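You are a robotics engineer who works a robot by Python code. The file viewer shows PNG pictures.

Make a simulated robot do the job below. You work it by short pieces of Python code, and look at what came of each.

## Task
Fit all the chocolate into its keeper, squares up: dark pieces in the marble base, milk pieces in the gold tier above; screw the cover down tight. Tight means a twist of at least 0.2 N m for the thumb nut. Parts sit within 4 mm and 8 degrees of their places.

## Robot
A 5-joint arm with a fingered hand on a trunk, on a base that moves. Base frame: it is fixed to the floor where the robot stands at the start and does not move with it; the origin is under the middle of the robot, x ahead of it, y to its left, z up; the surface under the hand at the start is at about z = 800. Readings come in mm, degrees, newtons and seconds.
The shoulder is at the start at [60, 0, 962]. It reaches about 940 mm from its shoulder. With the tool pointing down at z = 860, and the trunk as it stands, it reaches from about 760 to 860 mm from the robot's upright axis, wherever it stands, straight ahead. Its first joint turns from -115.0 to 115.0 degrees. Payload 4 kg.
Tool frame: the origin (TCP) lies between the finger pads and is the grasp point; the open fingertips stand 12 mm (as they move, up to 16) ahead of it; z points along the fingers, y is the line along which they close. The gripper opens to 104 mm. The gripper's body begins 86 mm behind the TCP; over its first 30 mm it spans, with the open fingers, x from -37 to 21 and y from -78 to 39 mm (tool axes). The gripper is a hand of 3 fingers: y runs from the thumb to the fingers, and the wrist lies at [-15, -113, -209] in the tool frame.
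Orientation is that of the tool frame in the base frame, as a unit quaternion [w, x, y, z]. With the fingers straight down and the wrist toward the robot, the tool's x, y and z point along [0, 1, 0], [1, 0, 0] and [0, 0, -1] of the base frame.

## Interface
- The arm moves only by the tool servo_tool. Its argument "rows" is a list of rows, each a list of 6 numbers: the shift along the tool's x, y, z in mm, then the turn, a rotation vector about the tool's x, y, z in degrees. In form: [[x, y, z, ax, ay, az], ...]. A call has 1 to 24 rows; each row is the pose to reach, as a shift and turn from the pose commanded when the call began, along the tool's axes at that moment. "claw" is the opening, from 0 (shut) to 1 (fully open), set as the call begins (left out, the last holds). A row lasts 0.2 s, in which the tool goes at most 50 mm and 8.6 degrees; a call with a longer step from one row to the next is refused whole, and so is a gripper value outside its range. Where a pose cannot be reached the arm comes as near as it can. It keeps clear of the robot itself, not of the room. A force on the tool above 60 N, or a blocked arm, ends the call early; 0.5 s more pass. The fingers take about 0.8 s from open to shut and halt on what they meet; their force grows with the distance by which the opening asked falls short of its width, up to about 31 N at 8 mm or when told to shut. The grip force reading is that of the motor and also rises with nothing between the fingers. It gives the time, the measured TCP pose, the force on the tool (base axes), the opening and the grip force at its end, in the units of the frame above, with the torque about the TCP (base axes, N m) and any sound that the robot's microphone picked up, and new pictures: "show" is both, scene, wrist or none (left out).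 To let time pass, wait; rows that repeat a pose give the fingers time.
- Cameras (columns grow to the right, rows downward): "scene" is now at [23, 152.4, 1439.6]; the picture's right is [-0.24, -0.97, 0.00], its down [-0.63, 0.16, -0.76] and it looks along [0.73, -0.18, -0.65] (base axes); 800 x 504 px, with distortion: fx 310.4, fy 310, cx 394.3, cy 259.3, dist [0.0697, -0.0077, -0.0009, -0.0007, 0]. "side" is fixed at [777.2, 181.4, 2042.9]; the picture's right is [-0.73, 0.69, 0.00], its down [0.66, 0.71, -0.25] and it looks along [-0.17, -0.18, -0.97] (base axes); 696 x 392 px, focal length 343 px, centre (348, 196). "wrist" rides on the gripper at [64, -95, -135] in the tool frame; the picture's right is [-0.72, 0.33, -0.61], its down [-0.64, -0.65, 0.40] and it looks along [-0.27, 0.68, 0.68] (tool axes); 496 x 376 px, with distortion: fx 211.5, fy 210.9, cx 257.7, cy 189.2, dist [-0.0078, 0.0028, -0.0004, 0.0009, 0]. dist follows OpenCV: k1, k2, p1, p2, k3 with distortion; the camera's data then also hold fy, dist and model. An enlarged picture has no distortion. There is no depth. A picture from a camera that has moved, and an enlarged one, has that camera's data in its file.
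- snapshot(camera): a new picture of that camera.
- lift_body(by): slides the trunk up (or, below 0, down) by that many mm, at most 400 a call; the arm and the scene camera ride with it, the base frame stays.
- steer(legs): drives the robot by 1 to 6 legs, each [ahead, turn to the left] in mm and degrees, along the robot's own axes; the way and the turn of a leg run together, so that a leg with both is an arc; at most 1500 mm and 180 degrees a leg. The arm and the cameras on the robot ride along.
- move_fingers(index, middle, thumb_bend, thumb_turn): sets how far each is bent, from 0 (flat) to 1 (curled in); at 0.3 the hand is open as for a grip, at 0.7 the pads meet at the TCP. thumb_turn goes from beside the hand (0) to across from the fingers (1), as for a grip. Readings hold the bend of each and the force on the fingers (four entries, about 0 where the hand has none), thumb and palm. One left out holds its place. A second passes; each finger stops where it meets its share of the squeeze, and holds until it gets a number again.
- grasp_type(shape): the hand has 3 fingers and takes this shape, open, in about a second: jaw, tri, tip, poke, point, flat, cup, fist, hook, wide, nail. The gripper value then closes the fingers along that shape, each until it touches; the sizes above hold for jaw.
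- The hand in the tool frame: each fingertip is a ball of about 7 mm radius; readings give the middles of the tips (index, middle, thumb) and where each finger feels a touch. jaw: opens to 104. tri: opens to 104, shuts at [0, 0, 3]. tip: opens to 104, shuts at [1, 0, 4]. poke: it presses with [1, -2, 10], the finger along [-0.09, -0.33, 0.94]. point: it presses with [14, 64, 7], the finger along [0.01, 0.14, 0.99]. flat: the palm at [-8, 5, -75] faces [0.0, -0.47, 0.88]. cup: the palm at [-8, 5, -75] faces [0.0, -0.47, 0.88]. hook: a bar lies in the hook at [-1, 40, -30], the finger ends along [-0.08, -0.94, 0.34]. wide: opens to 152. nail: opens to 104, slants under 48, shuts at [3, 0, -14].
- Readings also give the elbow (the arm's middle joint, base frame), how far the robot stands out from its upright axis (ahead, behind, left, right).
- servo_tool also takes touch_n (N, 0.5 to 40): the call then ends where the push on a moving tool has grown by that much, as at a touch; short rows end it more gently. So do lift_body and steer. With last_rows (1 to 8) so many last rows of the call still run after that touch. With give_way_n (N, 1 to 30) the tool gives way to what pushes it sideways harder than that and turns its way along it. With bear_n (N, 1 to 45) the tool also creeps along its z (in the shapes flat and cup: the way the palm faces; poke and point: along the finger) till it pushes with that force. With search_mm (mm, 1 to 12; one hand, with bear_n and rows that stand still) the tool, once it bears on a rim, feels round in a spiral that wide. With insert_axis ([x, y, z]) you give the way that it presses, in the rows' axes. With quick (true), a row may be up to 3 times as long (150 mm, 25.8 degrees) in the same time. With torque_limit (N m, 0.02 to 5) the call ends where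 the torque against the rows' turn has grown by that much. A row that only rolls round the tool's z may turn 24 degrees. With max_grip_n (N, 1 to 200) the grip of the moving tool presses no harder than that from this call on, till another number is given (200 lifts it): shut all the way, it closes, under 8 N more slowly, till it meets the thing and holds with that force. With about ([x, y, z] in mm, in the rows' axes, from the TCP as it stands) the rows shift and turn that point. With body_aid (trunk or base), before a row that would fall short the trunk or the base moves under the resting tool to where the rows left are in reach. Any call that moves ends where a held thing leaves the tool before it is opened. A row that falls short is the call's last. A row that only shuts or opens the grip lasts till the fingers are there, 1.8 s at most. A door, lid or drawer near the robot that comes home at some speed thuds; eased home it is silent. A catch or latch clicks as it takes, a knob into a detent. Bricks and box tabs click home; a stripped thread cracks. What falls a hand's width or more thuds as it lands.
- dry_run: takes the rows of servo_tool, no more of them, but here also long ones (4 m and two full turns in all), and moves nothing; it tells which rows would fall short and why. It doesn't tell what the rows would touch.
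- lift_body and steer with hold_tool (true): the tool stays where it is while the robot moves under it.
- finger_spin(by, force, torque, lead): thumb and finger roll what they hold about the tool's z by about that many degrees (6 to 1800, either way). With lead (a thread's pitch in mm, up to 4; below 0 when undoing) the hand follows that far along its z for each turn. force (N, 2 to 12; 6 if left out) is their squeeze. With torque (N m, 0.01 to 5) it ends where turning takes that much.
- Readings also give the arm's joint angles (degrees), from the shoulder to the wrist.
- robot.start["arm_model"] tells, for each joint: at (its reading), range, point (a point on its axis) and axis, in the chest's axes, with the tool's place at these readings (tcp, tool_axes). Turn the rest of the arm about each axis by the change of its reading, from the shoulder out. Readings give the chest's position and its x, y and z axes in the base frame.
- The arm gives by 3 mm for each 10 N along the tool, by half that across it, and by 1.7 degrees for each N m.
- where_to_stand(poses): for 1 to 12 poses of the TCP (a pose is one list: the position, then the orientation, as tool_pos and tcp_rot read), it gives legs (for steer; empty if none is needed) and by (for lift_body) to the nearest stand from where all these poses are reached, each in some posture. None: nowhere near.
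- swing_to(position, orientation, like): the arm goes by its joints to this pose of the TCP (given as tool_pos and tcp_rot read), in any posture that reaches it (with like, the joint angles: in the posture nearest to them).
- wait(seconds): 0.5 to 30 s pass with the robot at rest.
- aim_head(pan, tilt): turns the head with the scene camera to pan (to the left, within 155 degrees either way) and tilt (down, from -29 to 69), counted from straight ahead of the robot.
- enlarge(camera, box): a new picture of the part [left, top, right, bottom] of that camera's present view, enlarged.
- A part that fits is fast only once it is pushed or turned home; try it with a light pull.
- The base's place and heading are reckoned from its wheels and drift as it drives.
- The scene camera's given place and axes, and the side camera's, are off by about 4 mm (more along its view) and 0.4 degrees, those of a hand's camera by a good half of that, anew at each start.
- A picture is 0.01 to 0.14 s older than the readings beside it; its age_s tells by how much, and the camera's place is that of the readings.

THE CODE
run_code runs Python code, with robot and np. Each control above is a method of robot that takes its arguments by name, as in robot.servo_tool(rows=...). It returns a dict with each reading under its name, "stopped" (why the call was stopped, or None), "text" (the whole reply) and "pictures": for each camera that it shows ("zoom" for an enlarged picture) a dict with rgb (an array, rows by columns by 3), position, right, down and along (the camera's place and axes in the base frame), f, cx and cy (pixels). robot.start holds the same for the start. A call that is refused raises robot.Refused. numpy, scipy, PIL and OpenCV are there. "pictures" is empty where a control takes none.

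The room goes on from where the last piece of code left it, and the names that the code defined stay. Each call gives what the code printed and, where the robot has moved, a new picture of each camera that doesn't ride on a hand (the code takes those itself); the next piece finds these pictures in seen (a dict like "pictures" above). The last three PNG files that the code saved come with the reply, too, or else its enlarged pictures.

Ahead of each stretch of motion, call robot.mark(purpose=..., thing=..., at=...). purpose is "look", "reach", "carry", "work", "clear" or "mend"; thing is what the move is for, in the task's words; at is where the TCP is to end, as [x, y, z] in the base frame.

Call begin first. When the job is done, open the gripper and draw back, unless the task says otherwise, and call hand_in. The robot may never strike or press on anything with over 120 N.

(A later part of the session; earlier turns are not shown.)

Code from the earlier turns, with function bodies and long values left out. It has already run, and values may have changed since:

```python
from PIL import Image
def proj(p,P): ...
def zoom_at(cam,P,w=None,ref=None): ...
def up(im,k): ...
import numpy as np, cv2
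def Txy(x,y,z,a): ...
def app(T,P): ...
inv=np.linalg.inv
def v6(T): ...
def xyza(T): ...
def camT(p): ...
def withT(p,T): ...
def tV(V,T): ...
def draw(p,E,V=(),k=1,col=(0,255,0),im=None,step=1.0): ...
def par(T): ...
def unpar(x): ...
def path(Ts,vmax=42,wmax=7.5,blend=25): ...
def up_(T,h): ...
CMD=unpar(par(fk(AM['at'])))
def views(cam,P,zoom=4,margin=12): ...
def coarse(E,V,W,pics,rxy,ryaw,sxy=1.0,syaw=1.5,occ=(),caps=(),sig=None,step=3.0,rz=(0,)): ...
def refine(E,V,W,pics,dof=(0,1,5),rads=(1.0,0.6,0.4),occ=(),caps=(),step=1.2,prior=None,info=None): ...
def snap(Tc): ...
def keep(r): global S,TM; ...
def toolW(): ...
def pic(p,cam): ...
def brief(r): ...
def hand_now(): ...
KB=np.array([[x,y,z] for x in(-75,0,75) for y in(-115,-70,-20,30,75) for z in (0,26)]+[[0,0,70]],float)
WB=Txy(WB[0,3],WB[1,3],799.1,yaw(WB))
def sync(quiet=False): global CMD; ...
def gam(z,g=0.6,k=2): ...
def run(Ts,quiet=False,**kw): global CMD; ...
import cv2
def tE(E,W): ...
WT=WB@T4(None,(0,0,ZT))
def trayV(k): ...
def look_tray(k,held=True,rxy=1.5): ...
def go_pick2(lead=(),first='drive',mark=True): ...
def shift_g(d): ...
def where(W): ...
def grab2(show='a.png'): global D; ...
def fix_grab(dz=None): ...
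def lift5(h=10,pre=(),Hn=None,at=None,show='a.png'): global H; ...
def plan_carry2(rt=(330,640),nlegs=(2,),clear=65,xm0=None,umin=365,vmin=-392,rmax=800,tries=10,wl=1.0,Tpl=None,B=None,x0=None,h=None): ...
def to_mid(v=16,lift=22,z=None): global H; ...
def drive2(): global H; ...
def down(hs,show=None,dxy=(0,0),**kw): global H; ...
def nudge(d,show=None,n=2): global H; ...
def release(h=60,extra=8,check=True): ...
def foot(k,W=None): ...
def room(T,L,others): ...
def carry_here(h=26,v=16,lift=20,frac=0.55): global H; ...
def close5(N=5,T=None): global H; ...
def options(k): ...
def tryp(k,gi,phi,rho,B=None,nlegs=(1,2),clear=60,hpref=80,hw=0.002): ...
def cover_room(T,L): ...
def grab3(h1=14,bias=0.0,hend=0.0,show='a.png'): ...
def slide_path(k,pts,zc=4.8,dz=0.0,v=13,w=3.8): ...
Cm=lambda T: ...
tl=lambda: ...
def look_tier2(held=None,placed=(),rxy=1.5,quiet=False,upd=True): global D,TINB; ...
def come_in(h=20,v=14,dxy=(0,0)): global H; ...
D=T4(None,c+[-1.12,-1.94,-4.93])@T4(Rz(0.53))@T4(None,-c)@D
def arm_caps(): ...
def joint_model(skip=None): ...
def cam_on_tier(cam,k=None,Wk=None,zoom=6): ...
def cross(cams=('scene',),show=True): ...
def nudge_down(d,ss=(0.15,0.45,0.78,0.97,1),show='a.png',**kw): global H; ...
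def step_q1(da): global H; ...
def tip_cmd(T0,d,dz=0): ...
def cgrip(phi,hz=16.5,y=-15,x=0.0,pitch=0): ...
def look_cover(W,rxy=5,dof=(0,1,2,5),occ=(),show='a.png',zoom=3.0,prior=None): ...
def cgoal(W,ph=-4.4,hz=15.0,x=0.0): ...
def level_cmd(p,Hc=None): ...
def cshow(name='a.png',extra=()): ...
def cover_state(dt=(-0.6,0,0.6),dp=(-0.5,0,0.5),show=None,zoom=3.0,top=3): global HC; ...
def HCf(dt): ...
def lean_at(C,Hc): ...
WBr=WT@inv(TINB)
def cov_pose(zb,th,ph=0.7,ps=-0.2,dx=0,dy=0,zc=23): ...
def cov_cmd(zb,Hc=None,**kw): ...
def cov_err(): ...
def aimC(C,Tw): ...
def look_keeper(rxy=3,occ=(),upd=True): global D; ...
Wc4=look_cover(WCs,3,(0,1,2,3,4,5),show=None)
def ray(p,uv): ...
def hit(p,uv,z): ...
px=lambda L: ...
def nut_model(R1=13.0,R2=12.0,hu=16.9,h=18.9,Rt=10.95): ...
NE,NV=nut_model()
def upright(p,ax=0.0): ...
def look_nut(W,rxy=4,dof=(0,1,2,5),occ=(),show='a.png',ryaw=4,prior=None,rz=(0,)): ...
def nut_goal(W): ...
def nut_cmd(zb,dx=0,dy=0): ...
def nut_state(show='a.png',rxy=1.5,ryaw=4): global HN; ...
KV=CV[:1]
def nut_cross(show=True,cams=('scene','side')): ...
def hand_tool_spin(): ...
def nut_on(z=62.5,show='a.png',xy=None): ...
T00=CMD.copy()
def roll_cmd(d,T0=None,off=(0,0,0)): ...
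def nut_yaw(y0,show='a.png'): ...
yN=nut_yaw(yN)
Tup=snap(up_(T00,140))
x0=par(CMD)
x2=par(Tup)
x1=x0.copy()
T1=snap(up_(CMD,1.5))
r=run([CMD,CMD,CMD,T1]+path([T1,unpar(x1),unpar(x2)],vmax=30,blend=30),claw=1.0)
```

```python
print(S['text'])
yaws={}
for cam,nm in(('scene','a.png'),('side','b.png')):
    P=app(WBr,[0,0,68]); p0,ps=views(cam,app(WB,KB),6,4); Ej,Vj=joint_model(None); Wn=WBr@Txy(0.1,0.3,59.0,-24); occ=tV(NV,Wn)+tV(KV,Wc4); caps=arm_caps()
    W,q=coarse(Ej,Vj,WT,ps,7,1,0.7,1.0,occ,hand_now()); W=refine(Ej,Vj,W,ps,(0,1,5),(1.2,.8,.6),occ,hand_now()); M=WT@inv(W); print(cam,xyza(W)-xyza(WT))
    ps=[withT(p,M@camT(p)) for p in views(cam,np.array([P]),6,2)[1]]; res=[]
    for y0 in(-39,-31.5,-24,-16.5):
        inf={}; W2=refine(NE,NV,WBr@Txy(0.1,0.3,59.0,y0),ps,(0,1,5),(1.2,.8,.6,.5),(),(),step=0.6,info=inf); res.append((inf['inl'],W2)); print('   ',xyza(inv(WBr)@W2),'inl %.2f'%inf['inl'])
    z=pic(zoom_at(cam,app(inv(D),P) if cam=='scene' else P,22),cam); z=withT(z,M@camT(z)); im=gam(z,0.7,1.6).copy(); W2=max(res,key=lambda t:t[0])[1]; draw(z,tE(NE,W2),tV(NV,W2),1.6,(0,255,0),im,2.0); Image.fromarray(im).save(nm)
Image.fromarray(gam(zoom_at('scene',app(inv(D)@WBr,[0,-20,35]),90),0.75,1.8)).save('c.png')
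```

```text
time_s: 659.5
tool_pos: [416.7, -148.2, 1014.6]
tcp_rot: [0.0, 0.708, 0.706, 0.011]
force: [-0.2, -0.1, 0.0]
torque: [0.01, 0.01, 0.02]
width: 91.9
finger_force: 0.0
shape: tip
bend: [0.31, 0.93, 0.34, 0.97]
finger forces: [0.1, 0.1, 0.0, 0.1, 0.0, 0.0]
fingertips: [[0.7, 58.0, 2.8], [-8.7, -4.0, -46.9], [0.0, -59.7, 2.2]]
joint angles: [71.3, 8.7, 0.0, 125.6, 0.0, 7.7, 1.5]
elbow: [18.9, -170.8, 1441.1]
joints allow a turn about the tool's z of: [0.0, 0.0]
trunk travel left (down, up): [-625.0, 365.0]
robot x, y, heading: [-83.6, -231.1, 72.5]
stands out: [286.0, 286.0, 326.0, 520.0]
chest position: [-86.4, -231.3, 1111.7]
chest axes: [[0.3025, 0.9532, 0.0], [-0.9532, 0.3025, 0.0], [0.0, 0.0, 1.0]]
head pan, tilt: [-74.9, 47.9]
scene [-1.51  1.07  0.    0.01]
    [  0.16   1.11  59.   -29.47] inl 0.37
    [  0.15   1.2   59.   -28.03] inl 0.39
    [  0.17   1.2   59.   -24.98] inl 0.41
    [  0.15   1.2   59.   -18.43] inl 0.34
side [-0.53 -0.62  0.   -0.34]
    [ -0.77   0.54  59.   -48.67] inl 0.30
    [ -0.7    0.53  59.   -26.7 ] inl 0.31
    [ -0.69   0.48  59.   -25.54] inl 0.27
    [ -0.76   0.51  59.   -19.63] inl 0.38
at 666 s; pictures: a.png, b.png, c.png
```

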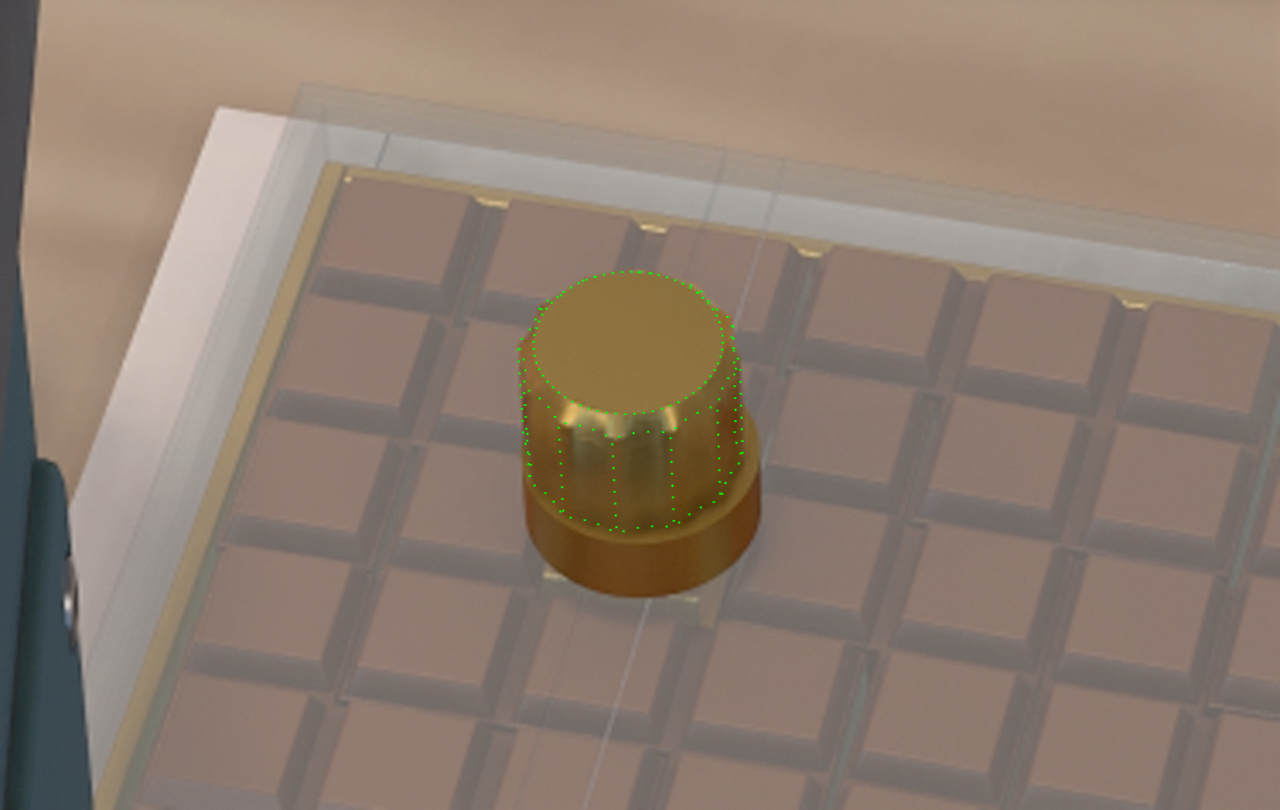

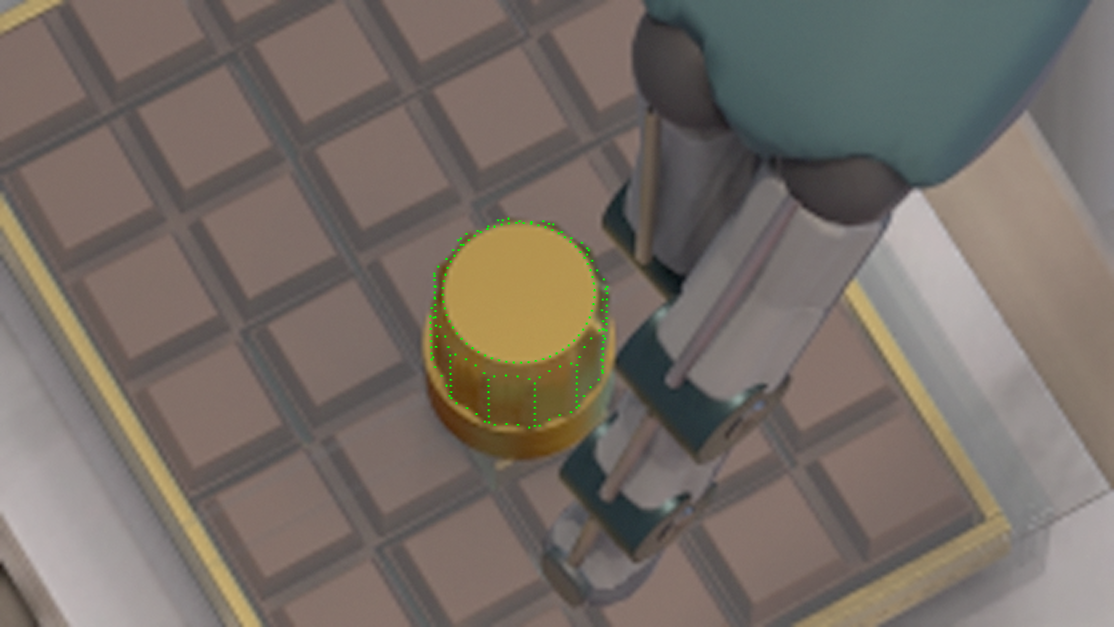

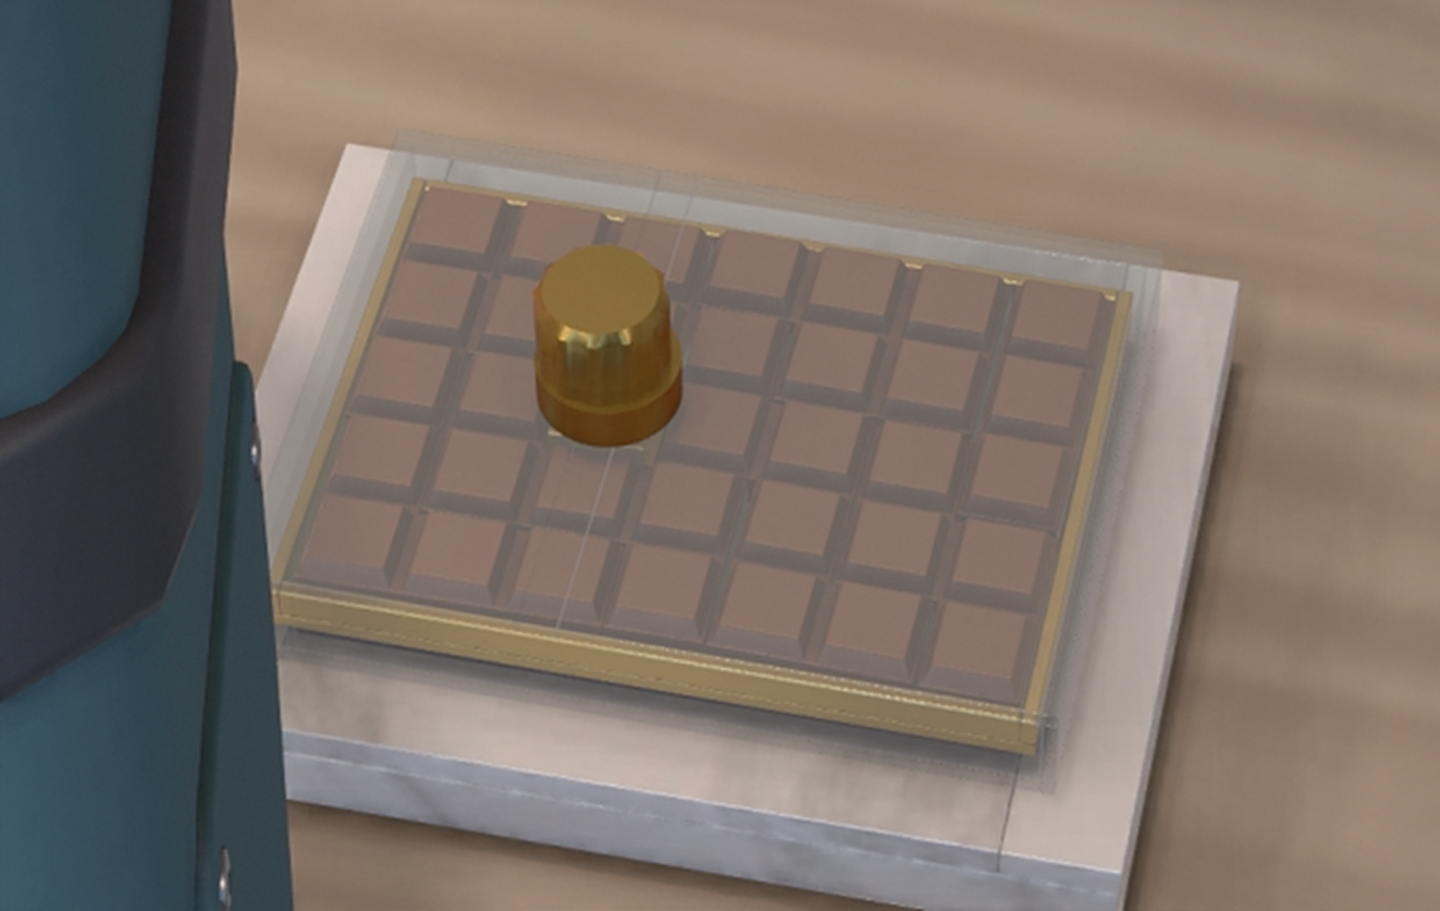

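```python
for cam,xy in(('scene',(0.16,1.18)),('side',(-0.72,0.52))):
    P=app(WBr,[0,0,68]); p0,ps=views(cam,app(WB,KB),6,4); Ej,Vj=joint_model(None); Wn=WBr@Txy(0.1,0.3,59.0,-24); occ=tV(NV,Wn)+tV(KV,Wc4)
    W,q=coarse(Ej,Vj,WT,ps,4,1,0.7,1.0,occ,hand_now()); W=refine(Ej,Vj,W,ps,(0,1,5),(1.2,.8,.6),occ,hand_now()); M=WT@inv(W)
    zs=[pic(zoom_at(cam,app(inv(D),P) if cam=='scene' else P,14),cam) for i in range(4)]; z=withT(zs[0],M@camT(zs[0])); rgb=np.mean([a['rgb'] for a in zs],0).astype(np.float32)
    Wn=refine(NE,NV,WBr@Txy(xy[0],xy[1],59.0,-24),[z],(0,1),(.8,.6,.5),(),(),step=0.6); c=(inv(WBr)@Wn)[:3,3]
    an=np.arange(0,360,1.0); prof=[]
    for zz,rr in((16.9,12.75),(0.0,12.75)):
        Q=app(WBr,np.c_[c[0]+rr*np.cos(np.radians(an)),c[1]+rr*np.sin(np.radians(an)),np.full(360,59+zz)]); uv,_=proj(z,Q); v=cv2.remap(cv2.GaussianBlur(rgb,(0,0),1),uv[None,:,0].astype(np.float32),uv[None,:,1].astype(np.float32),cv2.INTER_LINEAR)[0]
        gold=(v[:,0]-v[:,2])/(v.sum(1)+1); d=inv(WBr)[:3,:3]@(np.array(z['position'])-P); a0=np.degrees(np.arctan2(d[1],d[0])); rel=np.abs((an-a0+180)%360-180)
        if zz>0:
            m=(rel>85)&(rel<(125 if cam=='scene' else 150)); g_=gold-np.convolve(np.r_[gold[-15:],gold,gold[:14]],np.ones(30)/30,'valid'); f=(g_*m*np.exp(1j*12*np.radians(an))).sum(); print(cam,'rib phase %.1f'%(np.degrees(np.angle(f))/12%30-30),'strength %.2f'%abs(f))
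    Image.fromarray(up((255*(rgb/255)**0.7).astype(np.uint8),1.4)).save('b.png' if cam=='scene' else 'c.png')
s0=robot.start['pictures']['side']['rgb']; s1=robot.snapshot(camera='side')['pictures']['side']['rgb']
Image.fromarray(up(np.vstack([s0,s1]),1.7)).save('a.png')
```

```text
scene rib phase -23.8 strength 2.83
side rib phase -22.2 strength 2.42
at 672 s; pictures: b.png, c.png, a.png
```

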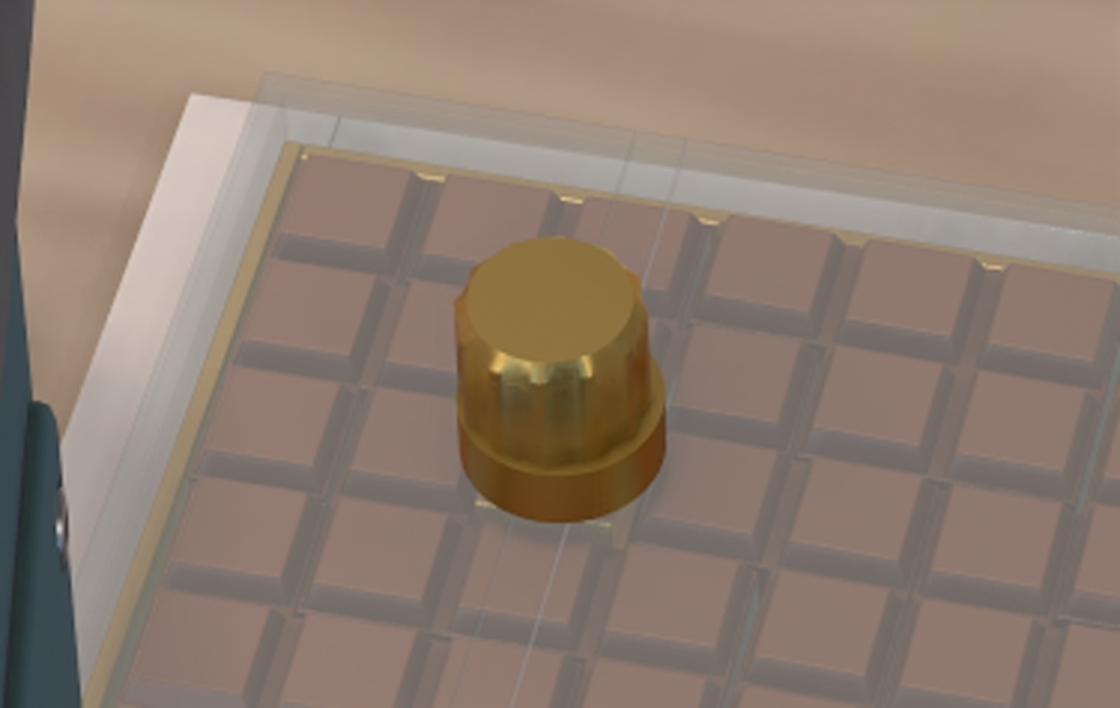

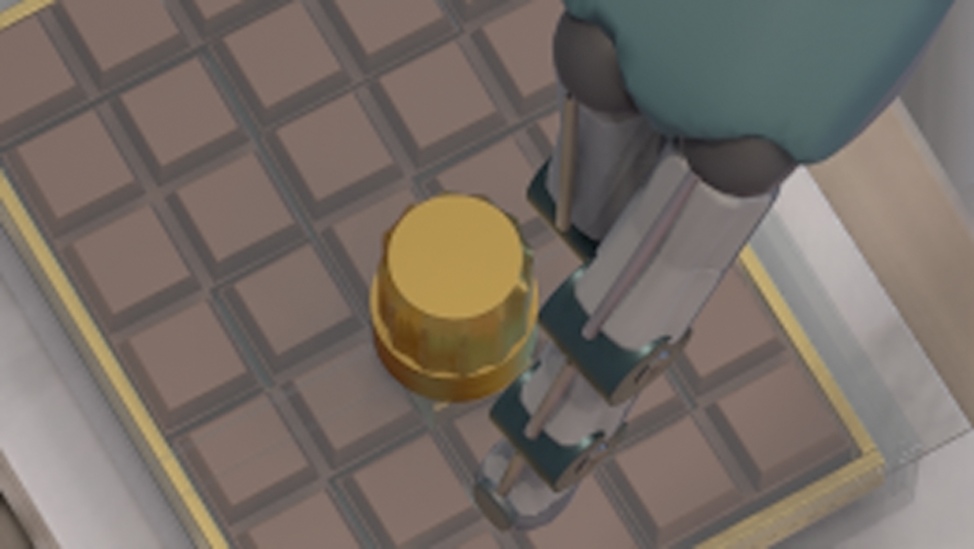

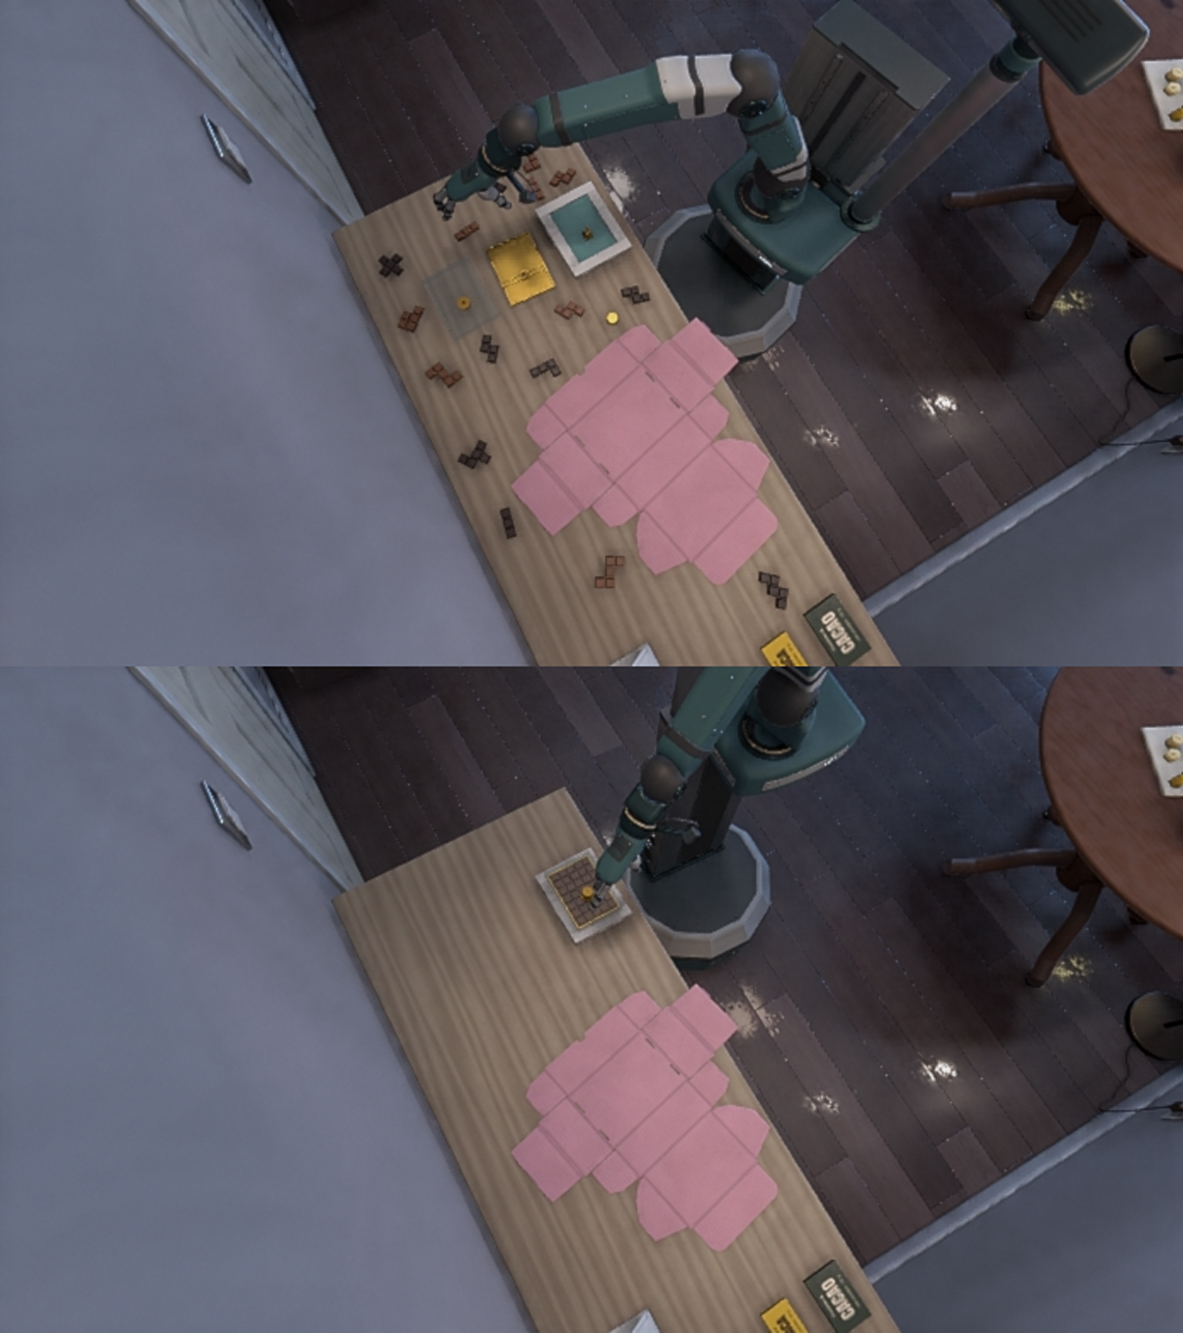

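Request:
hand_in()

```text
Handed in.
```

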